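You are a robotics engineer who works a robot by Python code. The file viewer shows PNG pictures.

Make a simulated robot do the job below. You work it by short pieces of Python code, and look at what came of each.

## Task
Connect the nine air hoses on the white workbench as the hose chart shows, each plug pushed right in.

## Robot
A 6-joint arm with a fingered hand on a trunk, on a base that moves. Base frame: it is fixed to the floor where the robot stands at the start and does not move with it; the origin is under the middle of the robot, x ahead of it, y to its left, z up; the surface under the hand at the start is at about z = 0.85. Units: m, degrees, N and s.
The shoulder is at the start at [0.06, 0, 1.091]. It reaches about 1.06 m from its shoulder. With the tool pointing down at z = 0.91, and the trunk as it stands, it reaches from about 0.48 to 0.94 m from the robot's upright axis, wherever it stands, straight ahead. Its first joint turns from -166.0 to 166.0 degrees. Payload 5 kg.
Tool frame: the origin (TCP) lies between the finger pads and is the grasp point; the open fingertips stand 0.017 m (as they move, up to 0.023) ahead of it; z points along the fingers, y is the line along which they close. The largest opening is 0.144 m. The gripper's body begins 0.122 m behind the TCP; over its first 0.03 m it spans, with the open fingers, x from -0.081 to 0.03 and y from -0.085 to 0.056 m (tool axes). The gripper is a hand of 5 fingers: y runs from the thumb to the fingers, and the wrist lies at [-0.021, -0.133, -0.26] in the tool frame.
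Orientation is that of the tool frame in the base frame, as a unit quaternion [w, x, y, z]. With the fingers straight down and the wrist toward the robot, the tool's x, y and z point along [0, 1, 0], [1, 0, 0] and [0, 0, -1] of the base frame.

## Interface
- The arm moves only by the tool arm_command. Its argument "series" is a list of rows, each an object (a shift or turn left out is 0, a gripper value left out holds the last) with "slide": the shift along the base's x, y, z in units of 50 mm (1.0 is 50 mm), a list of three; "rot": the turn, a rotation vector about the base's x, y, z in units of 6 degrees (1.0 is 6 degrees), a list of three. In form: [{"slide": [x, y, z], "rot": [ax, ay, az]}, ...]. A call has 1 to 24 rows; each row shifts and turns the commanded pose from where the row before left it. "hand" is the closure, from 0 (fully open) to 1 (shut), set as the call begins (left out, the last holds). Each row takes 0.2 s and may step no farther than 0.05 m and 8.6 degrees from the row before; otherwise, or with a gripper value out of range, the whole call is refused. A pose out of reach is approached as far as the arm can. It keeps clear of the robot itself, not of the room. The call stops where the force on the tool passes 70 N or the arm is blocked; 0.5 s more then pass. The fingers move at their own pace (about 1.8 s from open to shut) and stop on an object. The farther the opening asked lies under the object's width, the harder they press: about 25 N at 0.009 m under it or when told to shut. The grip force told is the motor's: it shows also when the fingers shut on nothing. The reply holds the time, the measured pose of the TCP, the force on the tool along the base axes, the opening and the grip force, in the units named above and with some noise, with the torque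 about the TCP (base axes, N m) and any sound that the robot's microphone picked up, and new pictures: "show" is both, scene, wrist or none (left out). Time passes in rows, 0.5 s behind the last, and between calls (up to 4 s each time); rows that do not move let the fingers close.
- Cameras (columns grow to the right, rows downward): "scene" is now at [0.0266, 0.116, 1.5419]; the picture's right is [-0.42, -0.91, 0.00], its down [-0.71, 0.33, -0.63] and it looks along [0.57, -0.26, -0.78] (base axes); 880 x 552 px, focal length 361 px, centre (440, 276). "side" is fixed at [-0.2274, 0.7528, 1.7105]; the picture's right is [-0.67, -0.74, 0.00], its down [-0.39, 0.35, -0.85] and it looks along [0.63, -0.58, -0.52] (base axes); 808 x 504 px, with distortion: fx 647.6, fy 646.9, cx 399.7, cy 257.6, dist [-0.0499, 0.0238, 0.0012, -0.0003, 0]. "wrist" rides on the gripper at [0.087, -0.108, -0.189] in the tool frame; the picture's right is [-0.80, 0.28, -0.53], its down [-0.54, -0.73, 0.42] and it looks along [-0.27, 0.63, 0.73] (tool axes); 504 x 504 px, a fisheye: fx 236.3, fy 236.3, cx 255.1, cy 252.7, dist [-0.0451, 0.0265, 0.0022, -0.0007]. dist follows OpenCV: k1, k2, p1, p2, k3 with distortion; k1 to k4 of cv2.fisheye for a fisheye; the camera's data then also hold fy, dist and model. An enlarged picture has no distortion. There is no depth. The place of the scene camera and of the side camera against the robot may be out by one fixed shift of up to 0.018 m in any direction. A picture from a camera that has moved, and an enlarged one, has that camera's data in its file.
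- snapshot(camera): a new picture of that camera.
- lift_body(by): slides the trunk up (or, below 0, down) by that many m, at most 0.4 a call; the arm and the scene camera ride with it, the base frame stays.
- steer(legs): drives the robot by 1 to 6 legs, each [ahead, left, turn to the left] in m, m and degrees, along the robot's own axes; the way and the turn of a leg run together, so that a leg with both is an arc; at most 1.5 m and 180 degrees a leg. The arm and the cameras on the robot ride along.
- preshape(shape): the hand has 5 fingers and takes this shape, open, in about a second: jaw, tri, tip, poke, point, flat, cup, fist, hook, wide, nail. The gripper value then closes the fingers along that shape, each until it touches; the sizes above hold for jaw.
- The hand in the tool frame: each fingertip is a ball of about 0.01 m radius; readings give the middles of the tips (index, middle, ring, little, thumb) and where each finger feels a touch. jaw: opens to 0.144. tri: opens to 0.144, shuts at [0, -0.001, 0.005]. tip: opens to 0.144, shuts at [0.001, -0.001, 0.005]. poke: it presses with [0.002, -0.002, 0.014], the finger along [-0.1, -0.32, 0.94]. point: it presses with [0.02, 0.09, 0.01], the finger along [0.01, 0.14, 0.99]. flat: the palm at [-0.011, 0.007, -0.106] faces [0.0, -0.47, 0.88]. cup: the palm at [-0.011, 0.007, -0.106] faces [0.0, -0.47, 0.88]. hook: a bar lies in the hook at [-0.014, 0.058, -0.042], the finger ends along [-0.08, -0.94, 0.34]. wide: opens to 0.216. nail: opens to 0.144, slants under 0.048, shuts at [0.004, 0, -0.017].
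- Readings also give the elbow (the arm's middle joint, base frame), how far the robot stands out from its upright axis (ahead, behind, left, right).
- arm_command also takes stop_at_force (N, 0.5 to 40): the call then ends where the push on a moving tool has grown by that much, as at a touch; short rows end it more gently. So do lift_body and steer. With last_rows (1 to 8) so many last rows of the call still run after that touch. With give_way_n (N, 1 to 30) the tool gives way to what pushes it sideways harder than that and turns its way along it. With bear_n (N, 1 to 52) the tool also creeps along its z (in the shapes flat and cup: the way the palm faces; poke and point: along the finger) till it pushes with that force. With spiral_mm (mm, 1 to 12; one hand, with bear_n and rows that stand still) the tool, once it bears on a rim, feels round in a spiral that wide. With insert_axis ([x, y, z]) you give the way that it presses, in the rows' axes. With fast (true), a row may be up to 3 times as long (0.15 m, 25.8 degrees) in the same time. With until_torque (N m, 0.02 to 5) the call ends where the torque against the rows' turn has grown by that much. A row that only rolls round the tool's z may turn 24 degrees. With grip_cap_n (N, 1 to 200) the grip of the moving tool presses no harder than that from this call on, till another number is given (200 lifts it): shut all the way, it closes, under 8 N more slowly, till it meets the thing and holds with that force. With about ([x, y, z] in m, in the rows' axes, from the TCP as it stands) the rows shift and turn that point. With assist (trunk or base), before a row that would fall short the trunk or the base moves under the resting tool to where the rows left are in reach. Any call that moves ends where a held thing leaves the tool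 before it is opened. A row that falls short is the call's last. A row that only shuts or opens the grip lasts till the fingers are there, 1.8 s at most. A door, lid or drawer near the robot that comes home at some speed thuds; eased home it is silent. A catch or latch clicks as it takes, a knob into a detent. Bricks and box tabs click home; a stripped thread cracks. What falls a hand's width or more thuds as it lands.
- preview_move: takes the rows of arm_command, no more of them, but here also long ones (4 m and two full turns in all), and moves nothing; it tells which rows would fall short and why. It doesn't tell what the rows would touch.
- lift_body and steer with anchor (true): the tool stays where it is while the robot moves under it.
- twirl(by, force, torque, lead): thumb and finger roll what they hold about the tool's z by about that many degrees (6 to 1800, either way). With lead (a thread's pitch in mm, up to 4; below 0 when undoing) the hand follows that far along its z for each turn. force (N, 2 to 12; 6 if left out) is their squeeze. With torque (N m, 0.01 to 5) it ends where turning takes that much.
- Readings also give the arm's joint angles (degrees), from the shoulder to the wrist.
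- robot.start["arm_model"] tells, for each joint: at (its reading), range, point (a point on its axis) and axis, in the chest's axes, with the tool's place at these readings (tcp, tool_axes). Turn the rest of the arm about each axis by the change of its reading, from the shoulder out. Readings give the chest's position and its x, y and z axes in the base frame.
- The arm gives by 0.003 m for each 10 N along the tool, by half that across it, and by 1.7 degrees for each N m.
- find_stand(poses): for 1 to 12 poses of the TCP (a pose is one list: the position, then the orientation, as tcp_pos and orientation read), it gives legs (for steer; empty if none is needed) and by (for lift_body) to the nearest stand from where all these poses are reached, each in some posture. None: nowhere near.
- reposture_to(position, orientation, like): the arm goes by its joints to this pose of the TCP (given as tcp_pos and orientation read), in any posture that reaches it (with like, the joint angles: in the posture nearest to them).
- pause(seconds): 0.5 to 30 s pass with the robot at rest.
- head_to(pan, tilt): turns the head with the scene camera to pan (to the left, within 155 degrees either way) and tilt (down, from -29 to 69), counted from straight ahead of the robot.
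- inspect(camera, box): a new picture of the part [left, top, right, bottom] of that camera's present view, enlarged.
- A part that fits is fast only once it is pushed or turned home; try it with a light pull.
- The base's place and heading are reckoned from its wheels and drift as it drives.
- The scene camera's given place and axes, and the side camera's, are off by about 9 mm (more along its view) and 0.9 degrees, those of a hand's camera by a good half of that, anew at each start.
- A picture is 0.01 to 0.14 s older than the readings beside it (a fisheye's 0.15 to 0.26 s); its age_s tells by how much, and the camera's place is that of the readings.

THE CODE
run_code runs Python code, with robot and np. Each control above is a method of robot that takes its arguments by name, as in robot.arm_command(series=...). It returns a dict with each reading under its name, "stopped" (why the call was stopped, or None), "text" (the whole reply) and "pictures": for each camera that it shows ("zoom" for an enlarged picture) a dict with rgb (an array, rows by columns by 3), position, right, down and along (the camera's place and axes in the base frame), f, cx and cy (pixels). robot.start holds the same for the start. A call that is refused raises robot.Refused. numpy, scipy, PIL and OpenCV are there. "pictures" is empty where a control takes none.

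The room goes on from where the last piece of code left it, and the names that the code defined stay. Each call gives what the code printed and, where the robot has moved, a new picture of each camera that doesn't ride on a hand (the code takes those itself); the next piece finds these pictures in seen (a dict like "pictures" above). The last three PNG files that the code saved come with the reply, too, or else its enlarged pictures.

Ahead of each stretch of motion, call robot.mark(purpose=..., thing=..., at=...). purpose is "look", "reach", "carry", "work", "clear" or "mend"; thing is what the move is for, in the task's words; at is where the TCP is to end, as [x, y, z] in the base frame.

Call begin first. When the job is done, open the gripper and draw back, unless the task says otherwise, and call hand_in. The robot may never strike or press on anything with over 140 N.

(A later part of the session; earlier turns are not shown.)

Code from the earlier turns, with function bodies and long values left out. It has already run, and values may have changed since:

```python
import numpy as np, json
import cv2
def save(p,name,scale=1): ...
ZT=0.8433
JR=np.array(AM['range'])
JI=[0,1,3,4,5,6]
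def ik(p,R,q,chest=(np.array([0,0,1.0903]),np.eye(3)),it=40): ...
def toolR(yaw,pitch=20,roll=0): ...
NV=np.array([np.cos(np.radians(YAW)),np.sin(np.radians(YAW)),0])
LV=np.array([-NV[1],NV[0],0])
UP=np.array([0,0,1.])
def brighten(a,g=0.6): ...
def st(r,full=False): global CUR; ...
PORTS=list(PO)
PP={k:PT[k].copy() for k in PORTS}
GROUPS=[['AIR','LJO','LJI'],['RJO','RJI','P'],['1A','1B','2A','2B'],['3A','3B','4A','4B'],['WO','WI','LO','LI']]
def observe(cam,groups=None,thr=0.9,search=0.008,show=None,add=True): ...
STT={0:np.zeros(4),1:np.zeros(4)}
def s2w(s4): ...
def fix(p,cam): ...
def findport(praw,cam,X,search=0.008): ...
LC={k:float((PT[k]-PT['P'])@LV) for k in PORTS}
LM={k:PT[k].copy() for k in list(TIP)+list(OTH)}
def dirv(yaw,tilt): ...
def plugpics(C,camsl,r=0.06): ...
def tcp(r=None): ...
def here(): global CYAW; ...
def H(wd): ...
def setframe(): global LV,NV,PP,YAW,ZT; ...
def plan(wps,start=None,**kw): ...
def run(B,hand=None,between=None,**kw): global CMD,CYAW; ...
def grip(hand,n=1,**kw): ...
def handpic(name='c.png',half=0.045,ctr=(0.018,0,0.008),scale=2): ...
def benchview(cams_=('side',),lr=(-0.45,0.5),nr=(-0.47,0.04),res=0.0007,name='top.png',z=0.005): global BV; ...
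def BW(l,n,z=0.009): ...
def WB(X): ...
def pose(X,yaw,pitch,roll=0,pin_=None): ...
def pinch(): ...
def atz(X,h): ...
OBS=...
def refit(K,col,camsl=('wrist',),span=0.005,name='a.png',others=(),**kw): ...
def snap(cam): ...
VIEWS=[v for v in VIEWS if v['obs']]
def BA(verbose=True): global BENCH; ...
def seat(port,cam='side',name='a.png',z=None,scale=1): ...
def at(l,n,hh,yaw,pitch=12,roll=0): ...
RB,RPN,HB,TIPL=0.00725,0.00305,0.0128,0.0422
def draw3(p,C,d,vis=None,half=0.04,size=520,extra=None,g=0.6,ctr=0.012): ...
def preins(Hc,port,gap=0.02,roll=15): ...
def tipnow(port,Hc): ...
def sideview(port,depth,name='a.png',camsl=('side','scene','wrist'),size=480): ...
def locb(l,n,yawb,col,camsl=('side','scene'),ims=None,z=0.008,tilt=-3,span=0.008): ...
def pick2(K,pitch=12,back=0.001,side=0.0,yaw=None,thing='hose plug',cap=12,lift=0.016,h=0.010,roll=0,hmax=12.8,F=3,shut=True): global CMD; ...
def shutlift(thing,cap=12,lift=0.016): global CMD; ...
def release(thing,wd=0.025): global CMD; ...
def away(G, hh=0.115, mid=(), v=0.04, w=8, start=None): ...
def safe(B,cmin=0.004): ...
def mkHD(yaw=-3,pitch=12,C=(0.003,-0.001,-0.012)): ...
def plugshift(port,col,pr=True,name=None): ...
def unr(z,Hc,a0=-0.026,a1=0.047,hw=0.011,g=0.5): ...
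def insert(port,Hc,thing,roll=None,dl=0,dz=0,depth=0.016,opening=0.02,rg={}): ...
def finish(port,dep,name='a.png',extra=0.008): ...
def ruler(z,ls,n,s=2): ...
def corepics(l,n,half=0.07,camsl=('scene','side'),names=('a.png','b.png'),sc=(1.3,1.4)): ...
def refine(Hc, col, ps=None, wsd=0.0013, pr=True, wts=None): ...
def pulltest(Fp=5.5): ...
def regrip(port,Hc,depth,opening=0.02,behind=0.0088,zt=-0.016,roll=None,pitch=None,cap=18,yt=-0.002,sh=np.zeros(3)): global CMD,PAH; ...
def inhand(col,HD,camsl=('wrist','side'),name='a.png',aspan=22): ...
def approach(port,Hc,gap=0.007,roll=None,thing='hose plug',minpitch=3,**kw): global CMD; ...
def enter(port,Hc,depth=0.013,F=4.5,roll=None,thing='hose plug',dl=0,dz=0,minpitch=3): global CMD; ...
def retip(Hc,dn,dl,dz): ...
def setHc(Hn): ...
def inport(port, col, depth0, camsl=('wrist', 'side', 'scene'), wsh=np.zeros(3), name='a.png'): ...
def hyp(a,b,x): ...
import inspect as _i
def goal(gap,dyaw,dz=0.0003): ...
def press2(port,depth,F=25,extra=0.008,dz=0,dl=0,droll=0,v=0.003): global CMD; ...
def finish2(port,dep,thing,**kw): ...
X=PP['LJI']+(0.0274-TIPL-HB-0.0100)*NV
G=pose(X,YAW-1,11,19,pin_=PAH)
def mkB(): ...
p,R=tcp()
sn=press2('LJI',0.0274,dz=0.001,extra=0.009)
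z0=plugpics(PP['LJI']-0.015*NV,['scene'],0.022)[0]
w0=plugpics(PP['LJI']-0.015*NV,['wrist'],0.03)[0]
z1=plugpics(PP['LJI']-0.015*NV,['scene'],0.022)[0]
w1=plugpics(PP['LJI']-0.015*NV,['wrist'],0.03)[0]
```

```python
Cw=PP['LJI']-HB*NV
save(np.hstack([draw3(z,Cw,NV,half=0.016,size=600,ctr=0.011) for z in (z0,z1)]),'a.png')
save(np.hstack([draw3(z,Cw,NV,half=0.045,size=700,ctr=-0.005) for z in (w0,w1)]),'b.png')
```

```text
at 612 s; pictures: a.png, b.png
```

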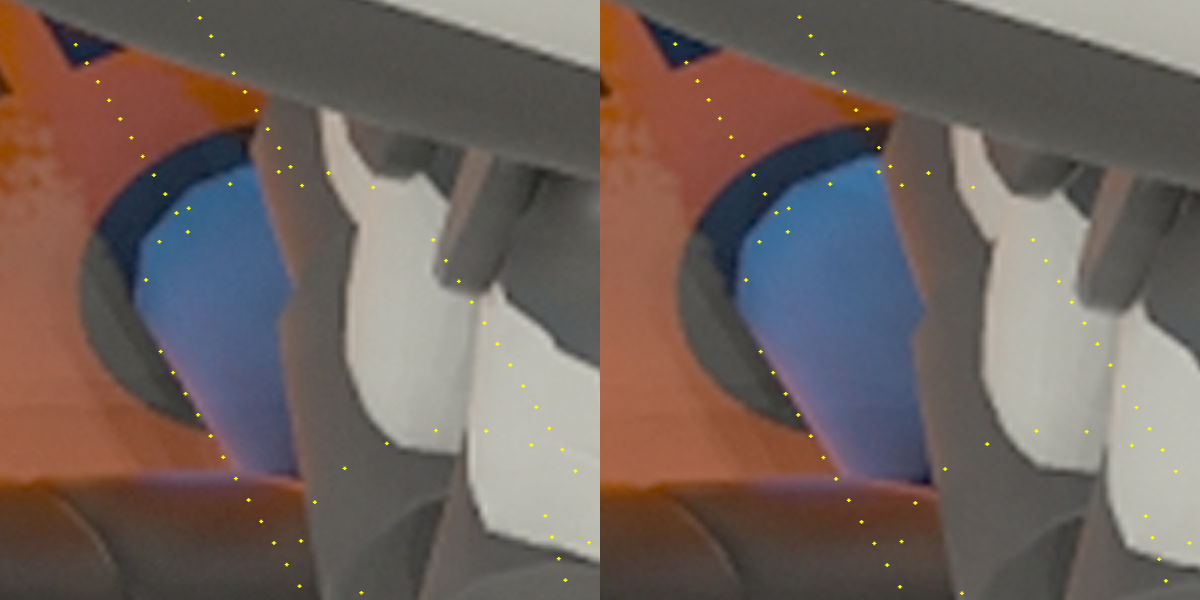

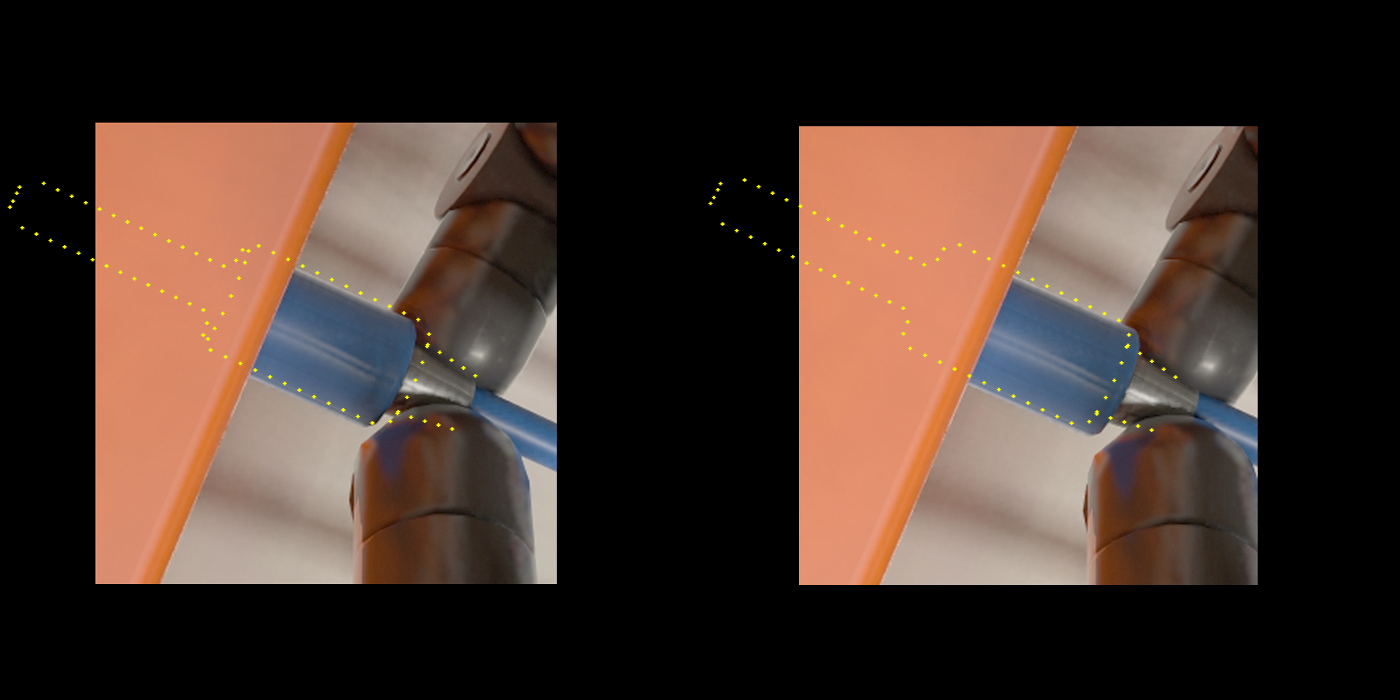

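```python
TODO=[]
o=benchview(('scene','side'),lr=(-0.82,0.0),nr=(-0.47,0.06),res=0.0006)
```

```text
at 612 s; pictures: top0.png, top1.png
```

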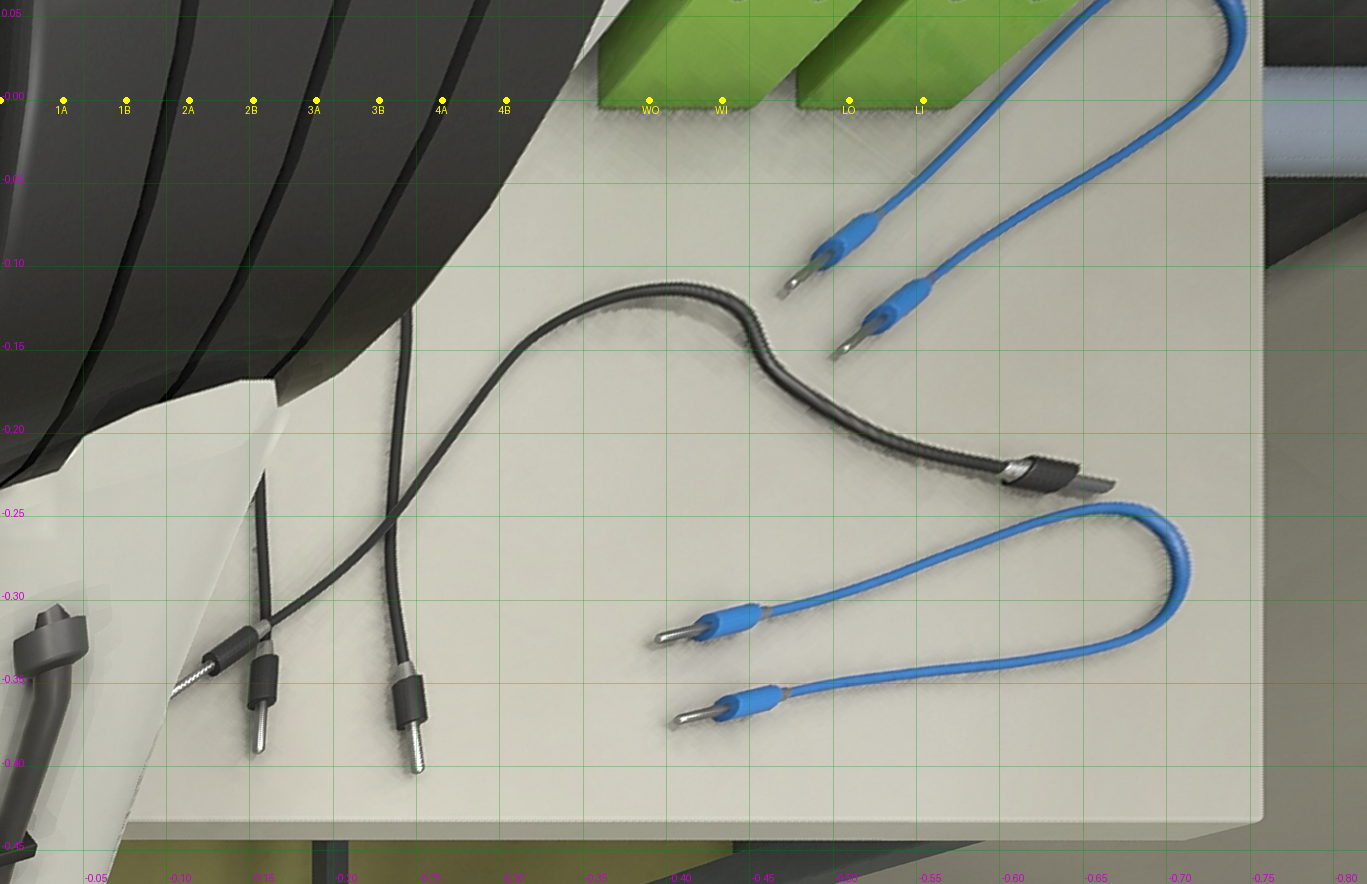

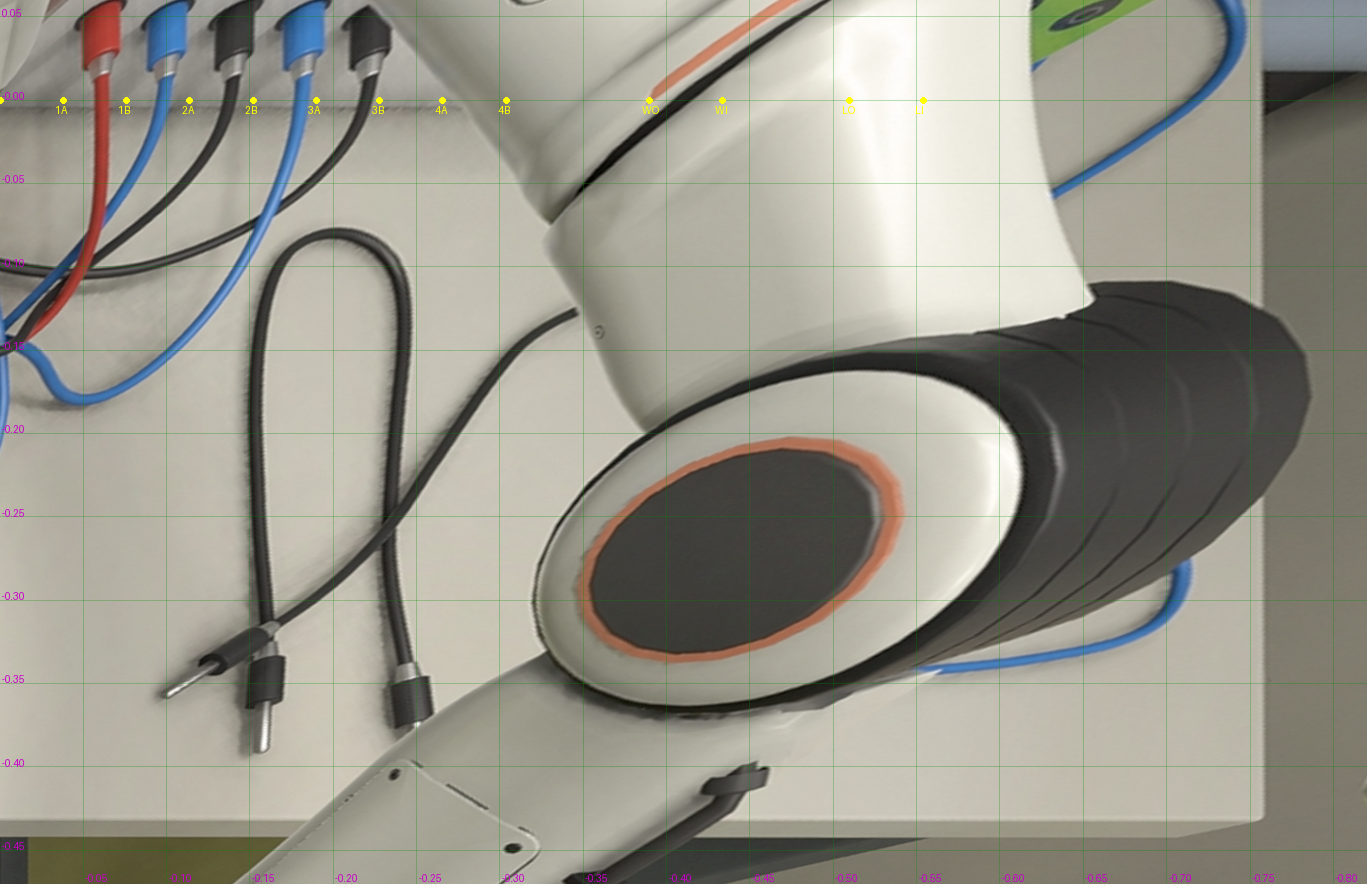

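```python
print([l for l in CUR['text'].split('\n') if any(l.startswith(s) for s in('robot x','stands out','chest','trunk','head'))])
print(OBS)
z=fix(snap('scene'),'scene')
for uv in [(568,333),(630,352),(330,528),(355,470),(600,540)]:
    d=z['along']+z['right']*(uv[0]-z['cx'])/z['f']+z['down']*(uv[1]-z['cy'])/z['f'];X=z['position']+d*(-z['position'][2]/d[2]);print(uv,X.round(2),WB(X).round(2))
```

```text
['trunk travel left (down, up): [-0.352, 0.238]', 'robot x, y, heading: [0.0012, 0.0023, -0.2]', 'stands out: [0.693, 0.319, 0.347, 0.319]', 'chest position: [0.0023, 0.0015, 0.9431]', 'chest axes: [[1.0, -0.0001, -0.0016], [0.0001, 1.0, -0.0015], [0.0016, 0.0015, 1.0]]', 'head pan, tilt: [-24.7, 51.1]']
[((-0.58, 0.37), (0, 0.09), (0, 0.122)), ((-0.33, -0.02), (0.012, 0.075), (0, 0.142)), ((0.305, 0.365), (0.012, 0.07), (0, 0.158)), ((0.21, 0.24), (0.025, 0.055), (0, 0.156)), ((0.092, 0.122), (0.025, 0.055), (0, 0.156)), ((-0.425, -0.395), (0.025, 0.055), (0, 0.156)), ((-0.545, -0.512), (0.025, 0.055), (0, 0.156)), ((-0.3, 0.11), (0.115, 0.14), (0, 0.47)), ((-2, 2), (0.2, 1), (0, 2))]
(568, 333) [ 0.51 -0.73  0.  ] [-0.72 -0.39 -0.85]
(630, 352) [ 0.33 -0.92  0.  ] [-0.86 -0.61 -0.85]
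(330, 528) [0.24 0.38 0.  ] [ 0.42 -0.4  -0.85]
(355, 470) [0.37 0.26 0.  ] [ 0.28 -0.3  -0.85]
(600, 540) [-0.13 -0.38  0.  ] [-0.23 -0.93 -0.85]
at 612 s; pictures: none, as the robot has not moved
```

```python
HD=mkHD(-4,10,C=(0.006,-0.0012,-0.012))
KEY={'b3B':at(-0.538,-0.125,0.01,144,13,0),'b3A':at(-0.48,-0.11,0.01,30,13,0),'b3A2':at(-0.48,-0.12,0.01,-30,13,0),'k3b':at(-0.625,-0.225,0.01,-87,13,0),'k3bh':at(-0.62,-0.22,0.2,-70,13,8),'k3a':at(-0.2,-0.3,0.01,138,13,0),'k3at':at(-0.2,-0.24,0.1,100,13,8),
 'b4A':at(-0.437,-0.313,0.01,116,13,0),'b4B':at(-0.449,-0.361,0.01,116,13,0),'k4a':at(-0.157,-0.347,0.01,193,13,0),'k4h':at(-0.05,-0.33,0.3,100,13,15),'k4b':at(-0.25,-0.33,0.01,170,13,0),
 '3A':preins(HD,'3A',-0.016,18),'4B':preins(HD,'4B',-0.016,18),'LO':preins(HD,'LO',-0.016,18),'LI':preins(HD,'LI',-0.016,18),'LIp2':preins(mkHD(-4,2),'LI',-0.016,18)}
def standcheck(l,n,head=0,zc=0.943,keys=KEY):
    O=BW(l,n,0);O[2]=zc;a=np.radians(head);Rc=np.array([[np.cos(a),-np.sin(a),0],[np.sin(a),np.cos(a),0],[0,0,1]]);out={}
    for k,G in keys.items():
        w=G[:3]+toolR(*G[3:])@[-0.021,-0.133,-0.26]-O;az=np.degrees(np.arctan2(w[1],w[0]))
        # walk from a known good posture
        G0=np.r_[O[:2]+0.6*dirv(az,0)[:2],0.9,az+13,12,10];q=np.array([-(az-head),20,0,88,-42,72,80.])
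        for f in np.linspace(0,1,13): b=G0+(G-G0)*f;q,e=ik(b[:3],toolR(*b[3:]),q,(O,Rc))
        mar=np.minimum(q-JR[:,0],JR[:,1]-q)[JI].min();out[k]=(np.hypot(*w[:2]),mar,e,q)
    return out
for l,n in [(-0.18,-0.70),(-0.22,-0.72),(-0.25,-0.72),(-0.25,-0.75),(-0.2,-0.75)]:
    o=standcheck(l,n);print((l,n),' '.join('%s:%.2f/%.0f%s'%(k,v[0],v[1],'!' if v[2]>1e-3 else '') for k,v in o.items()))
print(JR)
```

```text
(-0.18, -0.7) b3B:0.73/50 b3A:0.52/32 b3A2:0.63/55 k3b:0.73/34 k3bh:0.67/26 k3a:0.37/9 k3at:0.37/18 b4A:0.46/24 b4B:0.44/22 k4a:0.44/20 k4h:0.30/42 k4b:0.45/21 3A:0.62/59 4B:0.62/59 LO:0.67/72 LI:0.69/67 LIp2:0.73/55
(-0.22, -0.72) b3B:0.72/54 b3A:0.52/33 b3A2:0.64/58 k3b:0.73/32 k3bh:0.67/23 k3a:0.38/9 k3at:0.38/19 b4A:0.44/21 b4B:0.42/18 k4a:0.46/22 k4h:0.33/45 k4b:0.45/21 3A:0.64/65 4B:0.63/63 LO:0.68/72 LI:0.69/67 LIp2:0.73/54
(-0.25, -0.72) b3B:0.70/55 b3A:0.51/31 b3A2:0.64/57 k3b:0.71/34 k3bh:0.65/23 k3a:0.37/8 k3at:0.38/19 b4A:0.42/17 b4B:0.39/14 k4a:0.45/21 k4h:0.34/47 k4b:0.44/19 3A:0.64/66 4B:0.63/63 LO:0.67/71 LI:0.68/70 LIp2:0.72/59
(-0.25, -0.75) b3B:0.72/58 b3A:0.54/37 b3A2:0.67/61 k3b:0.74/27 k3bh:0.68/16 k3a:0.40/12 k3at:0.41/23 b4A:0.44/20 b4B:0.41/16 k4a:0.48/26 k4h:0.37/50 k4b:0.47/23 3A:0.67/71 4B:0.66/70 LO:0.69/66 LI:0.71/62 LIp2:0.74/48
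(-0.2, -0.75) b3B:0.75/52 b3A:0.56/40 b3A2:0.68/64 k3b:0.76/23 k3bh:0.70/14 k3a:0.41/14 k3at:0.41/24 b4A:0.47/27 b4B:0.45/23 k4a:0.49/27 k4h:0.36/48 k4b:0.48/27 3A:0.67/72 4B:0.67/71 LO:0.71/61 LI:0.73/55 LIp2:0.76/38
[[-164.  164.]
 [ -84.  118.]
 [   0.    0.]
 [   2.  147.]
 [-164.  164.]
 [-164.  164.]
 [-172.  172.]]
at 612 s; pictures: none, as the robot has not moved
```

```python
G=at(0.185,-0.15,0.17,55,12,10)
def mkB():
    m=here();return plan([m+np.r_[-0.005*NV+0.016*UP,0,0,0],m+np.r_[-0.03*NV+0.048*UP,6,0,0],G],v=0.035,w=8,start=m)
B=mkB()
if safe(B):
    release('blue hose plug in LEFT JAW IN',0.024)
    B=mkB();robot.mark(purpose='clear',thing='blue hose plug in LEFT JAW IN',at=G[:3].tolist());r=run(B)
    seat('LJI',name='b.png',scale=0.6)
    v0=observe('side',show=None);v1=observe('scene',show=None)
    robot.mark(purpose='reach',thing='blue hose for LIFT OUT',at=(G[:3]+[0.073,-0.335,0]).tolist())
    r=st(robot.steer(legs=[[0.073,-0.335,0]]));CMD=None
    print(r['text'])
```

```text
rows 8 end q [-28.  -7.   0. 106. -42.  72.  56.] err 0.0000 margins [134.  77.  41. 117.  77.  77.] j6min 72 maxstep 7.0 wrist n max -0.107
  clearance to boxes [('thenar', 25), ('thTip', 26), ('thIP', 27)] to bench [('ixDIP', 40), ('ixTip', 42)]
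PREVIEW: every row is in reach
t 614.8 p [0.6419, 0.2579, 0.8917] F [-0.8, 3.5, 0.6] T [-0.13, -0.03, -0.01] w 0.0247 g 0.1 q [-29.6, 23.0, 0.0, 83.6, -46.3, 85.1, 94.8] stop None {}
  tips [0.0026, 0.0232, -0.0158] [0.0034, -0.0227, -0.0168] []
t 616.9 p [0.534, 0.2033, 1.0068] F [-0.1, 1.0, -0.3] T [-0.07, -0.03, -0.03] w 0.0243 g 0.2 q [-28.3, -7.1, 0.0, 105.5, -42.5, 72.5, 55.4] stop None {}
  err mm [-1.9 -3.2  2.9] deg [-0.2  -0.15  0.09]
side 3B(0.0,-0.2) 4A(0.0,-0.1) 4B(0.0,-0.1)
scene 
t 619.2 p [0.6076, -0.1267, 1.0073] F [0.7, 0.9, -0.8] T [0.03, 0.0, 0.01] w 0.0243 g 0.1 q [-28.3, -7.0, 0.0, 105.4, -42.5, 72.6, 55.6] stop None {}
t: 619.2
tcp_pos: [0.6076, -0.1267, 1.0073]
orientation: [-0.124, 0.883, 0.45, 0.05]
wrist_force: [0.7, 0.9, -0.8]
torque: [0.03, 0.0, 0.01]
gripper_width: 0.0243
finger_force: 0.1
shape: nail
fingertips: [[0.0026, 0.0232, -0.0158], [-0.0122, -0.0045, -0.0671], [-0.0348, -0.0104, -0.0785], [-0.0522, -0.0116, -0.0882], [0.0034, -0.0227, -0.0168]]
joint angles: [-28.3, -7.0, 0.0, 105.4, -42.5, 72.6, 55.6]
elbow: [0.1326, -0.3363, 1.2978]
trunk travel left (down, up): [-0.352, 0.238]
robot x, y, heading: [0.0749, -0.3335, 0.4]
stands out: [0.608, 0.319, 0.319, 0.319]
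chest position: [0.0745, -0.3339, 0.9429]
chest axes: [[1.0, 0.007, -0.0005], [-0.007, 1.0, -0.001], [0.0004, 0.001, 1.0]]
head pan, tilt: [-24.7, 51.1]
at 619 s; pictures: scene, side, b.png
```

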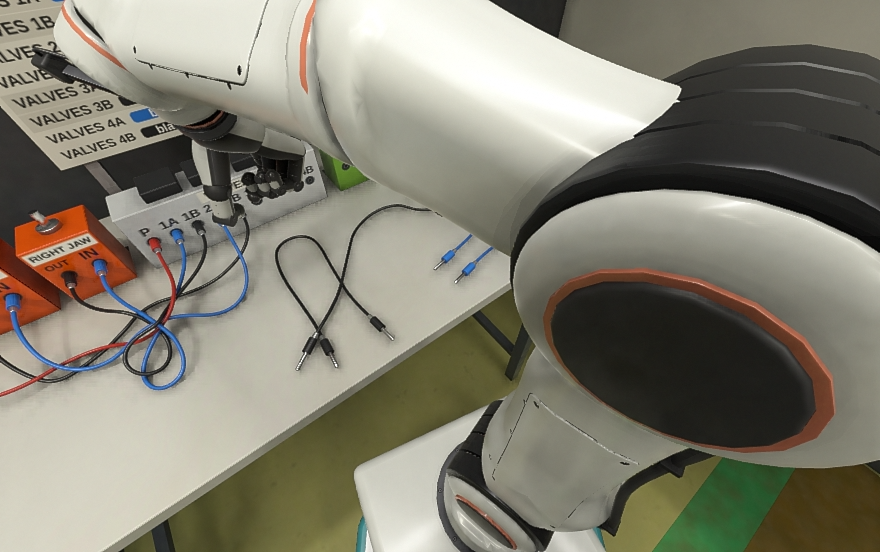

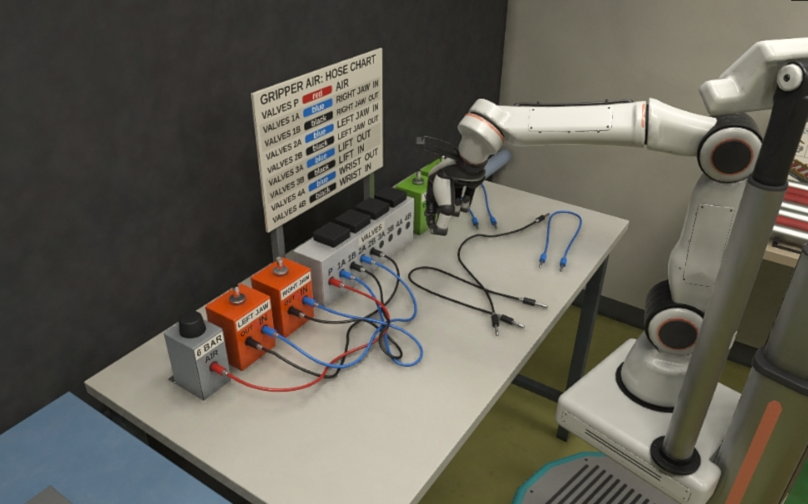

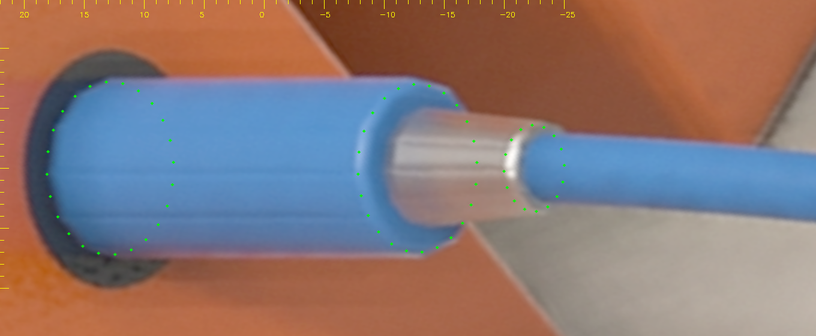

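```python
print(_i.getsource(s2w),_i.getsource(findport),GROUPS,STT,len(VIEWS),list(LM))
STT[2]=np.zeros(4);STAND=2;setframe()
vw=observe('wrist',search=0.015,show='a.png',add=False,thr=0.85)
vs=observe('scene',search=0.015,show='b.png',add=False,thr=0.85)
save(snap('wrist')['rgb'],'c.png',2)
```

```text
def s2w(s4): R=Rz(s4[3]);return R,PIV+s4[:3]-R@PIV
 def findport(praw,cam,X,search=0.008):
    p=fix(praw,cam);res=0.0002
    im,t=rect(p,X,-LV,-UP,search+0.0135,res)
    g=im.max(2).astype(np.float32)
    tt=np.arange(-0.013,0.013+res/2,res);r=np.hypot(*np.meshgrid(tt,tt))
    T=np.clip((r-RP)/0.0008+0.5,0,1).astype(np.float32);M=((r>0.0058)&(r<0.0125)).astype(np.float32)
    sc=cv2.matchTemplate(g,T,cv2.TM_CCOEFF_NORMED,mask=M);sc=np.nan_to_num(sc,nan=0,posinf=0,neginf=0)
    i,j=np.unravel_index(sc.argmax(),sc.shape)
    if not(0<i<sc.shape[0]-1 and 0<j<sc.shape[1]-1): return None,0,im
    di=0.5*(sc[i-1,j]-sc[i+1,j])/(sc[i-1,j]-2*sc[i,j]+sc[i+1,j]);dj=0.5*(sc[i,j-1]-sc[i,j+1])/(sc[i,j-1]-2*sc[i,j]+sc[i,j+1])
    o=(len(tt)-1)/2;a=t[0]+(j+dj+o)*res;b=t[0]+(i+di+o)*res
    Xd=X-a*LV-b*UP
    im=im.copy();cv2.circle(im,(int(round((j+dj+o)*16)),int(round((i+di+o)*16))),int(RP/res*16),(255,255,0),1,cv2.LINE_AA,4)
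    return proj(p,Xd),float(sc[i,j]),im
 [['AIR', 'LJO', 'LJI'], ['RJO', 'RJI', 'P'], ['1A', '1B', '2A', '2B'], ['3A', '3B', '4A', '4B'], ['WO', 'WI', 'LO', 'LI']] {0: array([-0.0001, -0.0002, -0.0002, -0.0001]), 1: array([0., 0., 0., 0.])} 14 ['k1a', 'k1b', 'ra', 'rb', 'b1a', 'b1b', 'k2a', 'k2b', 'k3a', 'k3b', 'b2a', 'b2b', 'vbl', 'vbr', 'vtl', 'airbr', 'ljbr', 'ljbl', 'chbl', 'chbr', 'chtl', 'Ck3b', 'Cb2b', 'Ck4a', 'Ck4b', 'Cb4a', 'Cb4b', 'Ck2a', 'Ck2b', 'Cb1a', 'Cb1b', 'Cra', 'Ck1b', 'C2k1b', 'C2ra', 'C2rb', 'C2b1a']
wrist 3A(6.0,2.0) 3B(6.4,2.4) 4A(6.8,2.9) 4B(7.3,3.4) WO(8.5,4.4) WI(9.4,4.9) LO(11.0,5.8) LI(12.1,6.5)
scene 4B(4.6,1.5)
at 619 s; pictures: a.png, b.png, c.png
```

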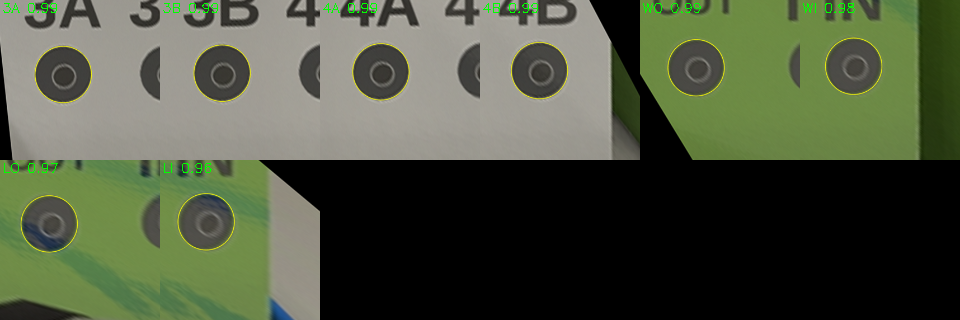

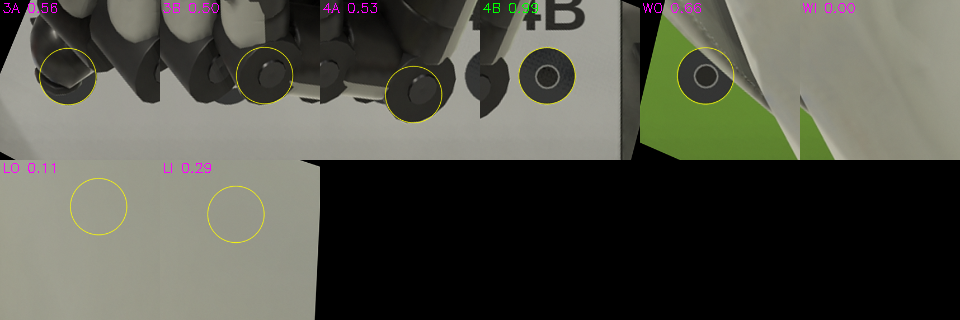

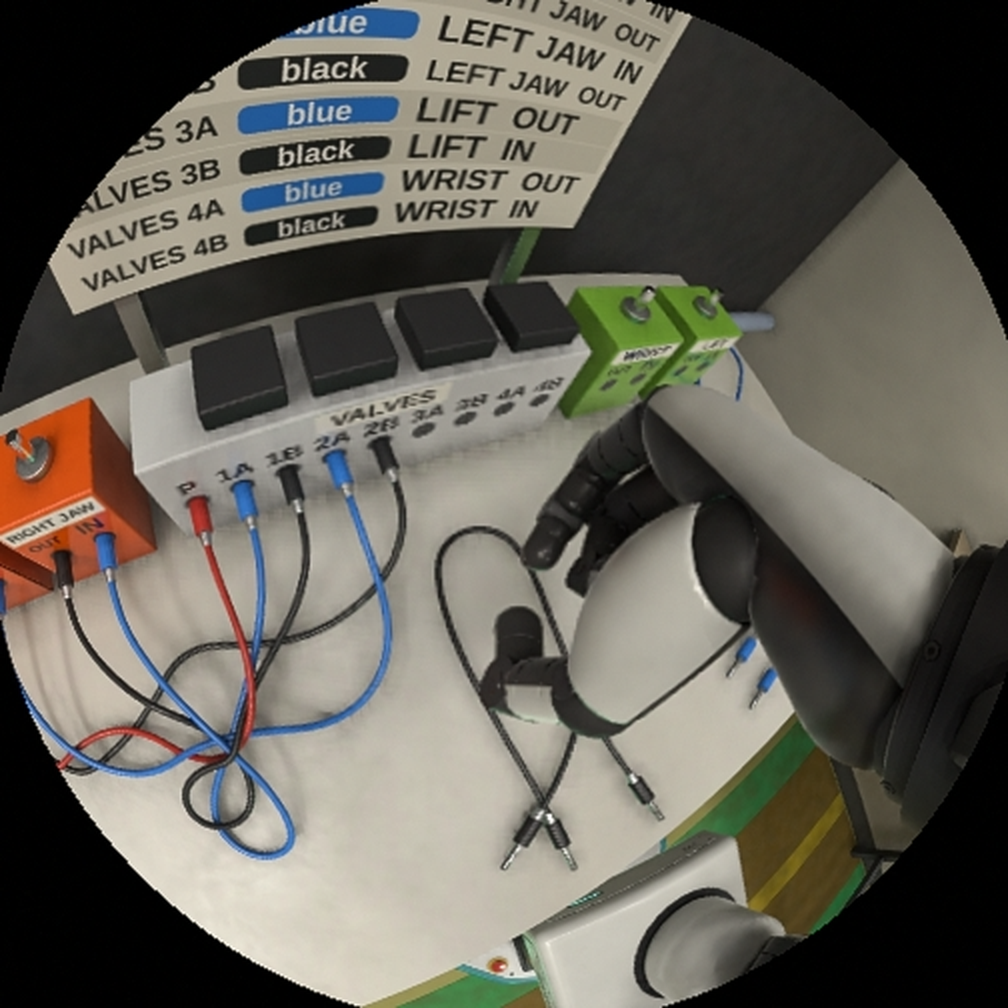

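```python
VIEWS.append(vw);VIEWS.append(vs)
v=observe('side',search=0.006)
BA()
observe('wrist',add=False);observe('scene',add=False);observe('side',add=False)
print({k:round(LC[k],4) for k in PORTS})
ims=[]
KA=locb(-0.505,-0.087,131,'b',camsl=('side',),ims=ims,z=0.0075,tilt=-3,span=0.01)
KB=locb(-0.536,-0.127,128,'b',camsl=('side',),ims=ims,z=0.0075,tilt=-3,span=0.01)
save(np.hstack(ims),'b.png',2)
```

```text
side 3A(0.1,-0.1) 3B(0.1,-0.1) 4A(0.1,-0.1) 4B(0.2,-0.1)
cost 67.2 n 898 P [0.724  0.0652 0.9093] sd [0.0007 0.0007 0.0006] yaw 13.45 ZT 0.8513
  scene [0.0075 0.0075 0.0042] [-0.2  -0.01 -0.54] sd [0.0013 0.0019 0.0013]
  side [-0.0029  0.0103  0.0098] [-0.43  0.84 -0.33] sd [0.0024 0.0022 0.0024]
  wrist [-0.0046 -0.0007 -0.008 ] [-0.14  0.21 -0.21] sd [0.0006 0.0008 0.0008]
  stands {0: [-0.0001, -0.0003, 0.0001, -0.0001], 1: [0.0, 0.0, 0.0, 0.0], 2: [0.0016, -0.0037, -0.0005, -0.0043]} last e [([-1.0, -0.8, 0.2], [0.15, -0.08, 0.07]), ([-0.2, 0.9, 0.4], [-0.09, -0.0, -0.03]), ([0.3, -0.1, 0.2], [-0.06, -0.08, 0.05])]
wrist 3A(-0.2,0.4) 3B(-0.1,0.5) 4A(-0.1,0.6) 4B(-0.0,0.7) WO(0.0,0.8) WI(0.1,0.9) LO(-0.1,1.0) LI(-0.1,1.3)
scene 4B(-0.9,0.2)
side 3A(0.1,-0.1) 3B(0.1,-0.1) 4A(0.1,-0.1) 4B(0.1,-0.1)
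{'AIR': np.float64(0.3377), 'LJO': np.float64(0.2498), 'LJI': np.float64(0.206), 'RJO': np.float64(0.13), 'RJI': np.float64(0.0861), 'P': 0.0, '1A': np.float64(-0.038), '1B': np.float64(-0.0759), '2A': np.float64(-0.114), '2B': np.float64(-0.1519), '3A': np.float64(-0.1899), '3B': np.float64(-0.2279), '4A': np.float64(-0.2659), '4B': np.float64(-0.304), 'WO': np.float64(-0.3901), 'WI': np.float64(-0.4342), 'LO': np.float64(-0.5103), 'LI': np.float64(-0.5544)}
loc [ 0.7552 -0.4445  0.8588] yaw 141.8 tilt 0.1 score 0.54 bench [-0.503  -0.0883  0.0075]
loc [ 0.7247 -0.484   0.8588] yaw 141.9 tilt 0.0 score 0.55 bench [-0.5343 -0.1271  0.0075]
at 619 s; pictures: b.png
```

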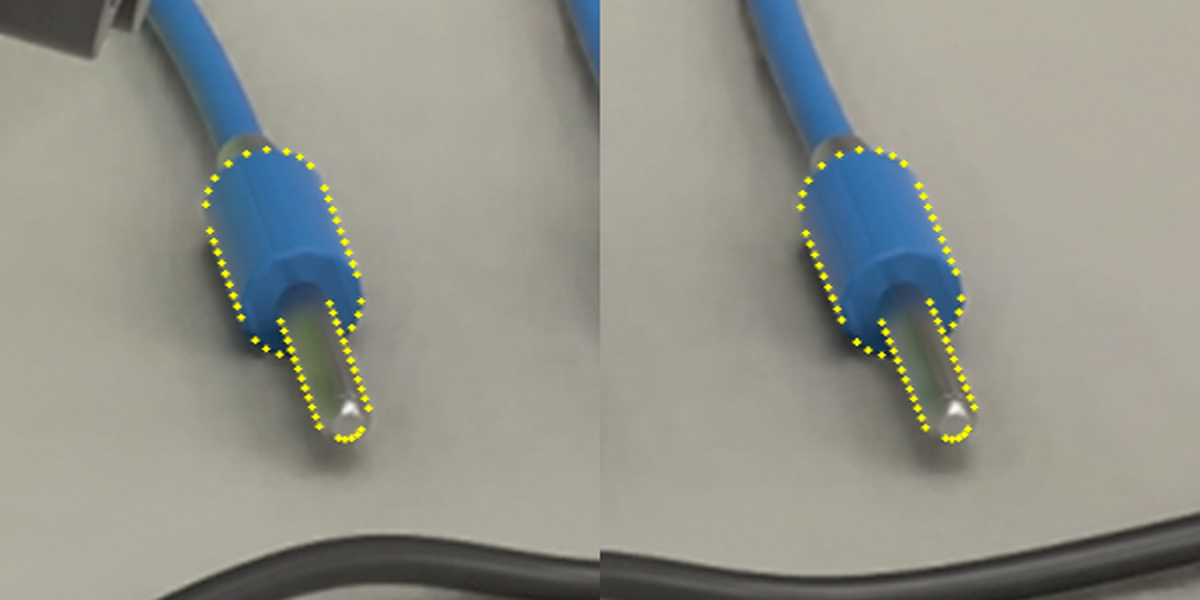

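```python
G=pose(atz(KB[0],0.042)+0.003*dirv(KB[1]+90,0),KB[1],12,0);CMD=None
B=plan([at(-0.33,-0.17,0.14,98,12,6),G+[0,0,0.035,-6,0,0]+np.r_[0.02*LV,0,0,0],G],v=0.04,w=8)
if safe(B):
    robot.mark(purpose='reach',thing='blue hose plug for 3A',at=G[:3].tolist())
    r=run(B,hand=H(0.024))
    vs=observe('scene',add=False,show='b.png');vw=observe('wrist',add=False);vd=observe('side',add=False)
    K2=refit(KB,'b',camsl=('wrist','side','scene'),span=0.005)
```

```text
rows 13 end q [  29.   36.    0.   71.   10.   96. -115.] err 0.0000 margins [135.  72.  35. 121.  68.  57.] j6min 55 maxstep 19.0 wrist n max -0.187
  clearance to boxes [('lit', 37), ('ring', 49), ('mid', 59)] to bench [('thIP', 32), ('thTip', 32)]
PREVIEW: every row is in reach
t 623.0 p [0.7243, -0.4825, 0.875] F [0.0, 0.3, 0.0] T [0.02, 0.01, -0.01] w 0.0243 g 0.1 q [28.5, 35.2, 0.0, 71.9, 10.1, 96.1, -114.3] stop None {}
  err mm [ 0.8  3.1 -1.5] deg [-0.    0.38  0.03]
scene 3A(-1.1,0.3) 3B(-1.0,0.3) 4A(-0.8,0.3) 4B(-0.7,0.3) WO(-0.6,0.1) WI(-0.4,0.1) LO(-0.2,0.1)
wrist 3A(-0.9,-0.5) 3B(-0.9,-0.4) 4A(-0.8,-0.3) 4B(-0.6,-0.2) WO(-0.2,-0.1) WI(0.2,-0.1)
side 3A(0.1,-0.2) 3B(0.1,-0.1) 4A(0.1,-0.1) 4B(0.1,-0.1) WO(0.0,-0.2) WI(0.1,-0.1) LO(0.0,-0.1) LI(0.2,-0.2)
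refit [ 0.7268 -0.4864  0.8574] 141.7 -0.0 score 0.47 moved mm [ 2.1 -2.4 -1.4] bench [-0.5371 -0.1256  0.0061]
at 623 s; pictures: scene, side, b.png, a.png
```

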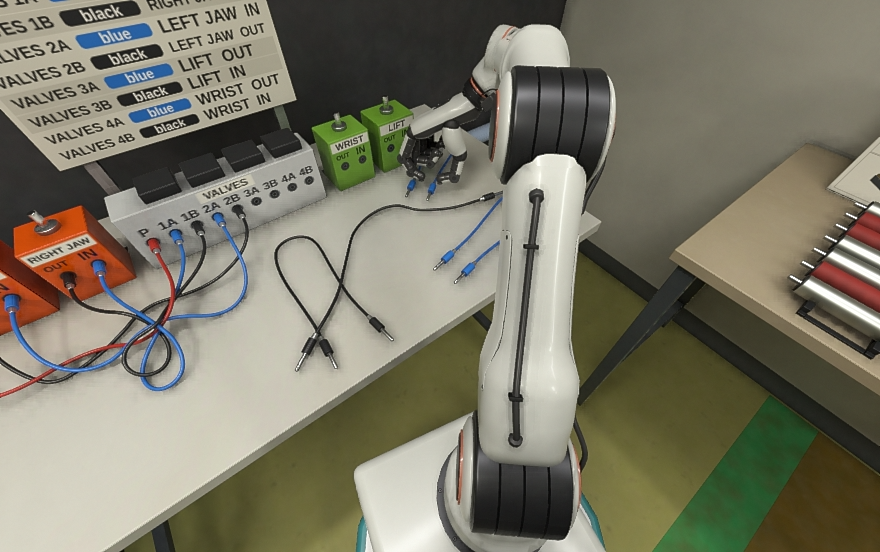

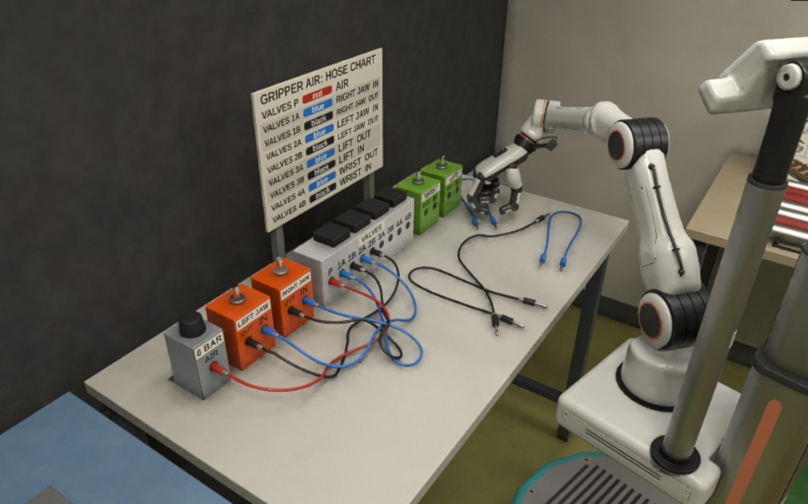

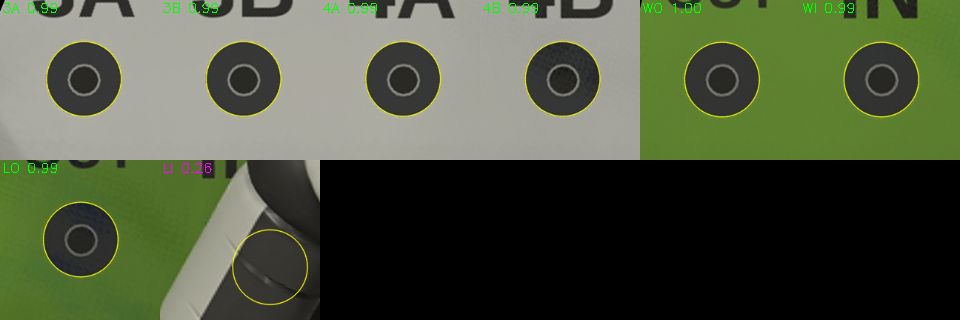

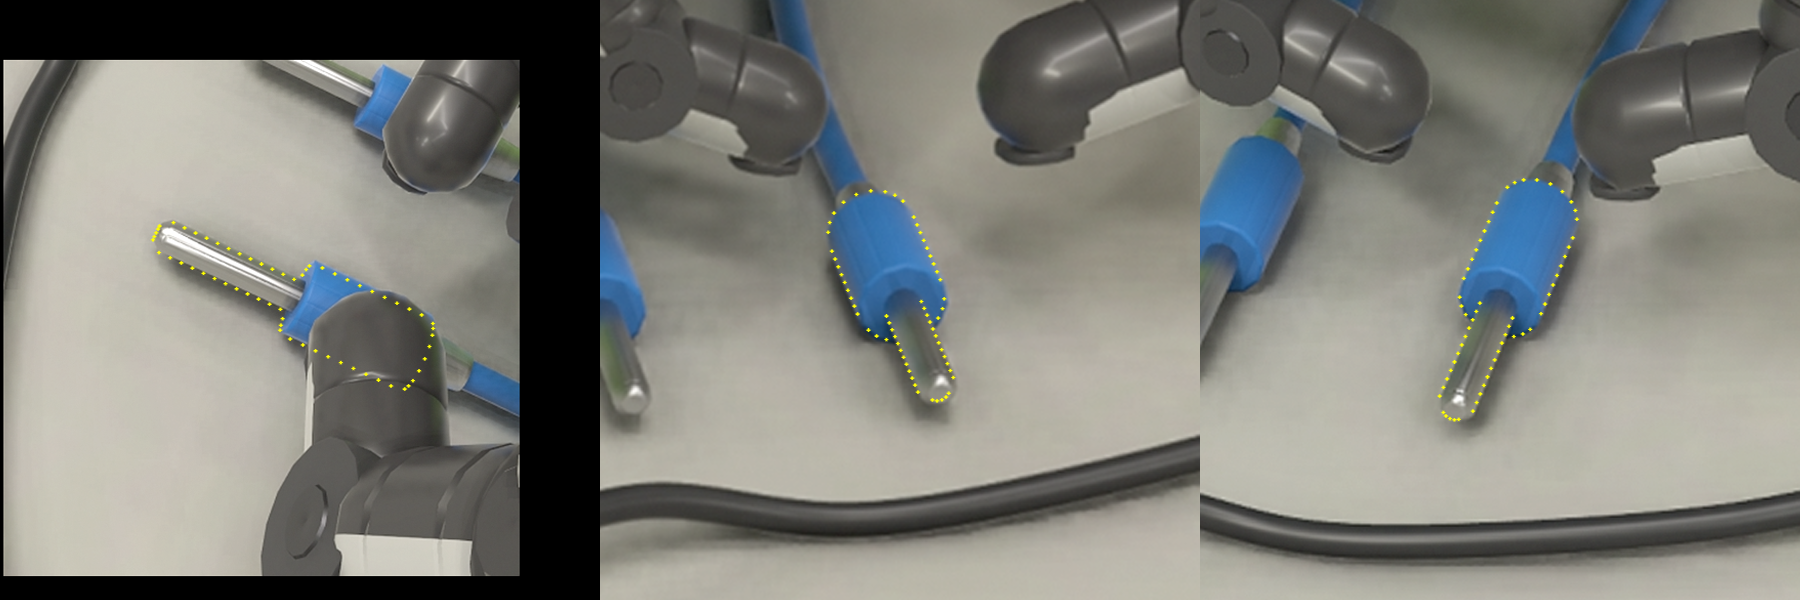

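```python
VIEWS+= [vs,vw,vd];BA()
observe('wrist',add=False);observe('scene',add=False);observe('side',add=False)
K2=refit(K2,'b',camsl=('wrist','side','scene'),span=0.003,name=None)
KA=refit(KA,'b',camsl=('side','scene'),span=0.005,name=None)
print('twin offset along,lateral',(KA[0]-K2[0])@dirv(K2[1],0),(KA[0]-K2[0])@dirv(K2[1]-90,0))
def pickslant(K,pitch=12,back=0.0015,shift=0.011,thing='hose plug',F=3.5,yaw=None):
    global CMD
    C,yw,tl=K;m=here();lf=dirv(yw+90,0);X=C-back*dirv(yw,0);yw=yw if yaw is None else yaw;yw=m[3]+(yw-m[3]+180)%360-180
    P=lambda s,h:pose(atz(X+s*lf,h),yw,pitch,0)
    W=[P(0.003,0.026),P(0.004,0.019),P(shift-0.003,0.0145),P(shift,0.0115),P(shift+0.0005,0.006)]
    robot.mark(purpose='reach',thing=thing,at=W[-2][:3].tolist());CMD=None
    B=plan(W,v=0.004,w=2.5,ease=False);r=run(B,stop_at_force=F)
    p,R=tcp();hs=[round(float((p+R@f)[2]-ZT)*1000,1) for f in (CUR['fingertips'][0],CUR['fingertips'][4])];print('  tip heights',hs,'pinch along,left',round((pinch()-C)@dirv(yw,0)*1000,1),round((pinch()-C)@lf*1000,1))
    z=handpic(None,half=0.045,ctr=(0.012,0.005,-0.012));ps=[z]+plugpics(pinch()+0.005*dirv(yw,0),('side','scene'),0.04)
    save(np.hstack([cv2.resize(brighten(q['rgb'],0.75),(int(q['rgb'].shape[1]*400/q['rgb'].shape[0]),400)) for q in ps]),'a.png')
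pickslant(K2,thing='blue hose plug for 3A')
```

```text
cost 71.6 n 979 P [0.7247 0.0656 0.9088] sd [0.0006 0.0006 0.0006] yaw 13.51 ZT 0.8508
  scene [0.0085 0.0076 0.0038] [-0.21 -0.09 -0.6 ] sd [0.0013 0.0019 0.0013]
  side [-0.0012  0.0096  0.0086] [-0.47  0.77 -0.35] sd [0.0022 0.0022 0.0023]
  wrist [-0.0044 -0.0004 -0.0081] [-0.09  0.15 -0.23] sd [0.0006 0.0006 0.0007]
  stands {0: [-0.0001, -0.0004, -0.0001, -0.0001], 1: [0.0, 0.0, 0.0, 0.0], 2: [0.0006, -0.0035, 0.0001, -0.0047]} last e [([-0.5, 0.9, 0.1], [-0.09, -0.03, -0.05]), ([0.3, -0.3, 0.6], [-0.04, -0.15, 0.04]), ([0.2, 0.2, -0.2], [0.01, 0.03, 0.04])]
wrist 3A(1.1,-0.7) 3B(0.9,-0.7) 4A(0.8,-0.6) 4B(0.7,-0.6) WO(0.5,-0.5) WI(0.5,-0.5)
scene 3A(-0.7,0.1) 3B(-0.7,0.1) 4A(-0.7,0.1) 4B(-0.7,0.1) WO(-0.7,-0.1) WI(-0.7,-0.1) LO(-0.7,-0.1)
side 3A(0.1,-0.2) 3B(0.1,-0.1) 4A(0.1,-0.1) 4B(0.1,-0.1) WO(0.0,-0.2) WI(0.0,-0.1) LO(-0.0,-0.1) LI(0.1,-0.2)
refit [ 0.7278 -0.4861  0.8565] 142.2 -0.2 score 0.50 moved mm [ 1.   0.3 -0.9] bench [-0.5371 -0.1258  0.0057]
refit [ 0.7588 -0.447   0.8561] 142.1 -0.2 score 0.56 moved mm [ 3.7 -2.5 -2.7] bench [-0.5064 -0.0866  0.0053]
twin offset along,lateral -0.0005703799054875226 0.0498908333691756
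t 625.8 p [0.7237, -0.4982, 0.8445] F [0.2, 0.4, 1.1] T [0.02, 0.02, 0.02] w 0.0247 g 0.0 q [29.6, 37.5, 0.0, 72.6, 11.2, 93.8, -116.8] stop stopped in row 10: the force on the tool changed by as much as was asked; the commanded pose now lies on the row's line, as far along as the tool got {'touch': [[-0.0012, 0.0152, -0.0075], None, None, None, [-0.0023, -0.0154, -0.0059]]}
  >> ['touch: [[-0.0012, 0.0152, -0.0075], -, -, -, [-0.0023, -0.0154, -0.0059]]']
  tip heights [9.8, 11.5] pinch along,left -4.2 13.1
at 626 s; pictures: scene, side, a.png
```

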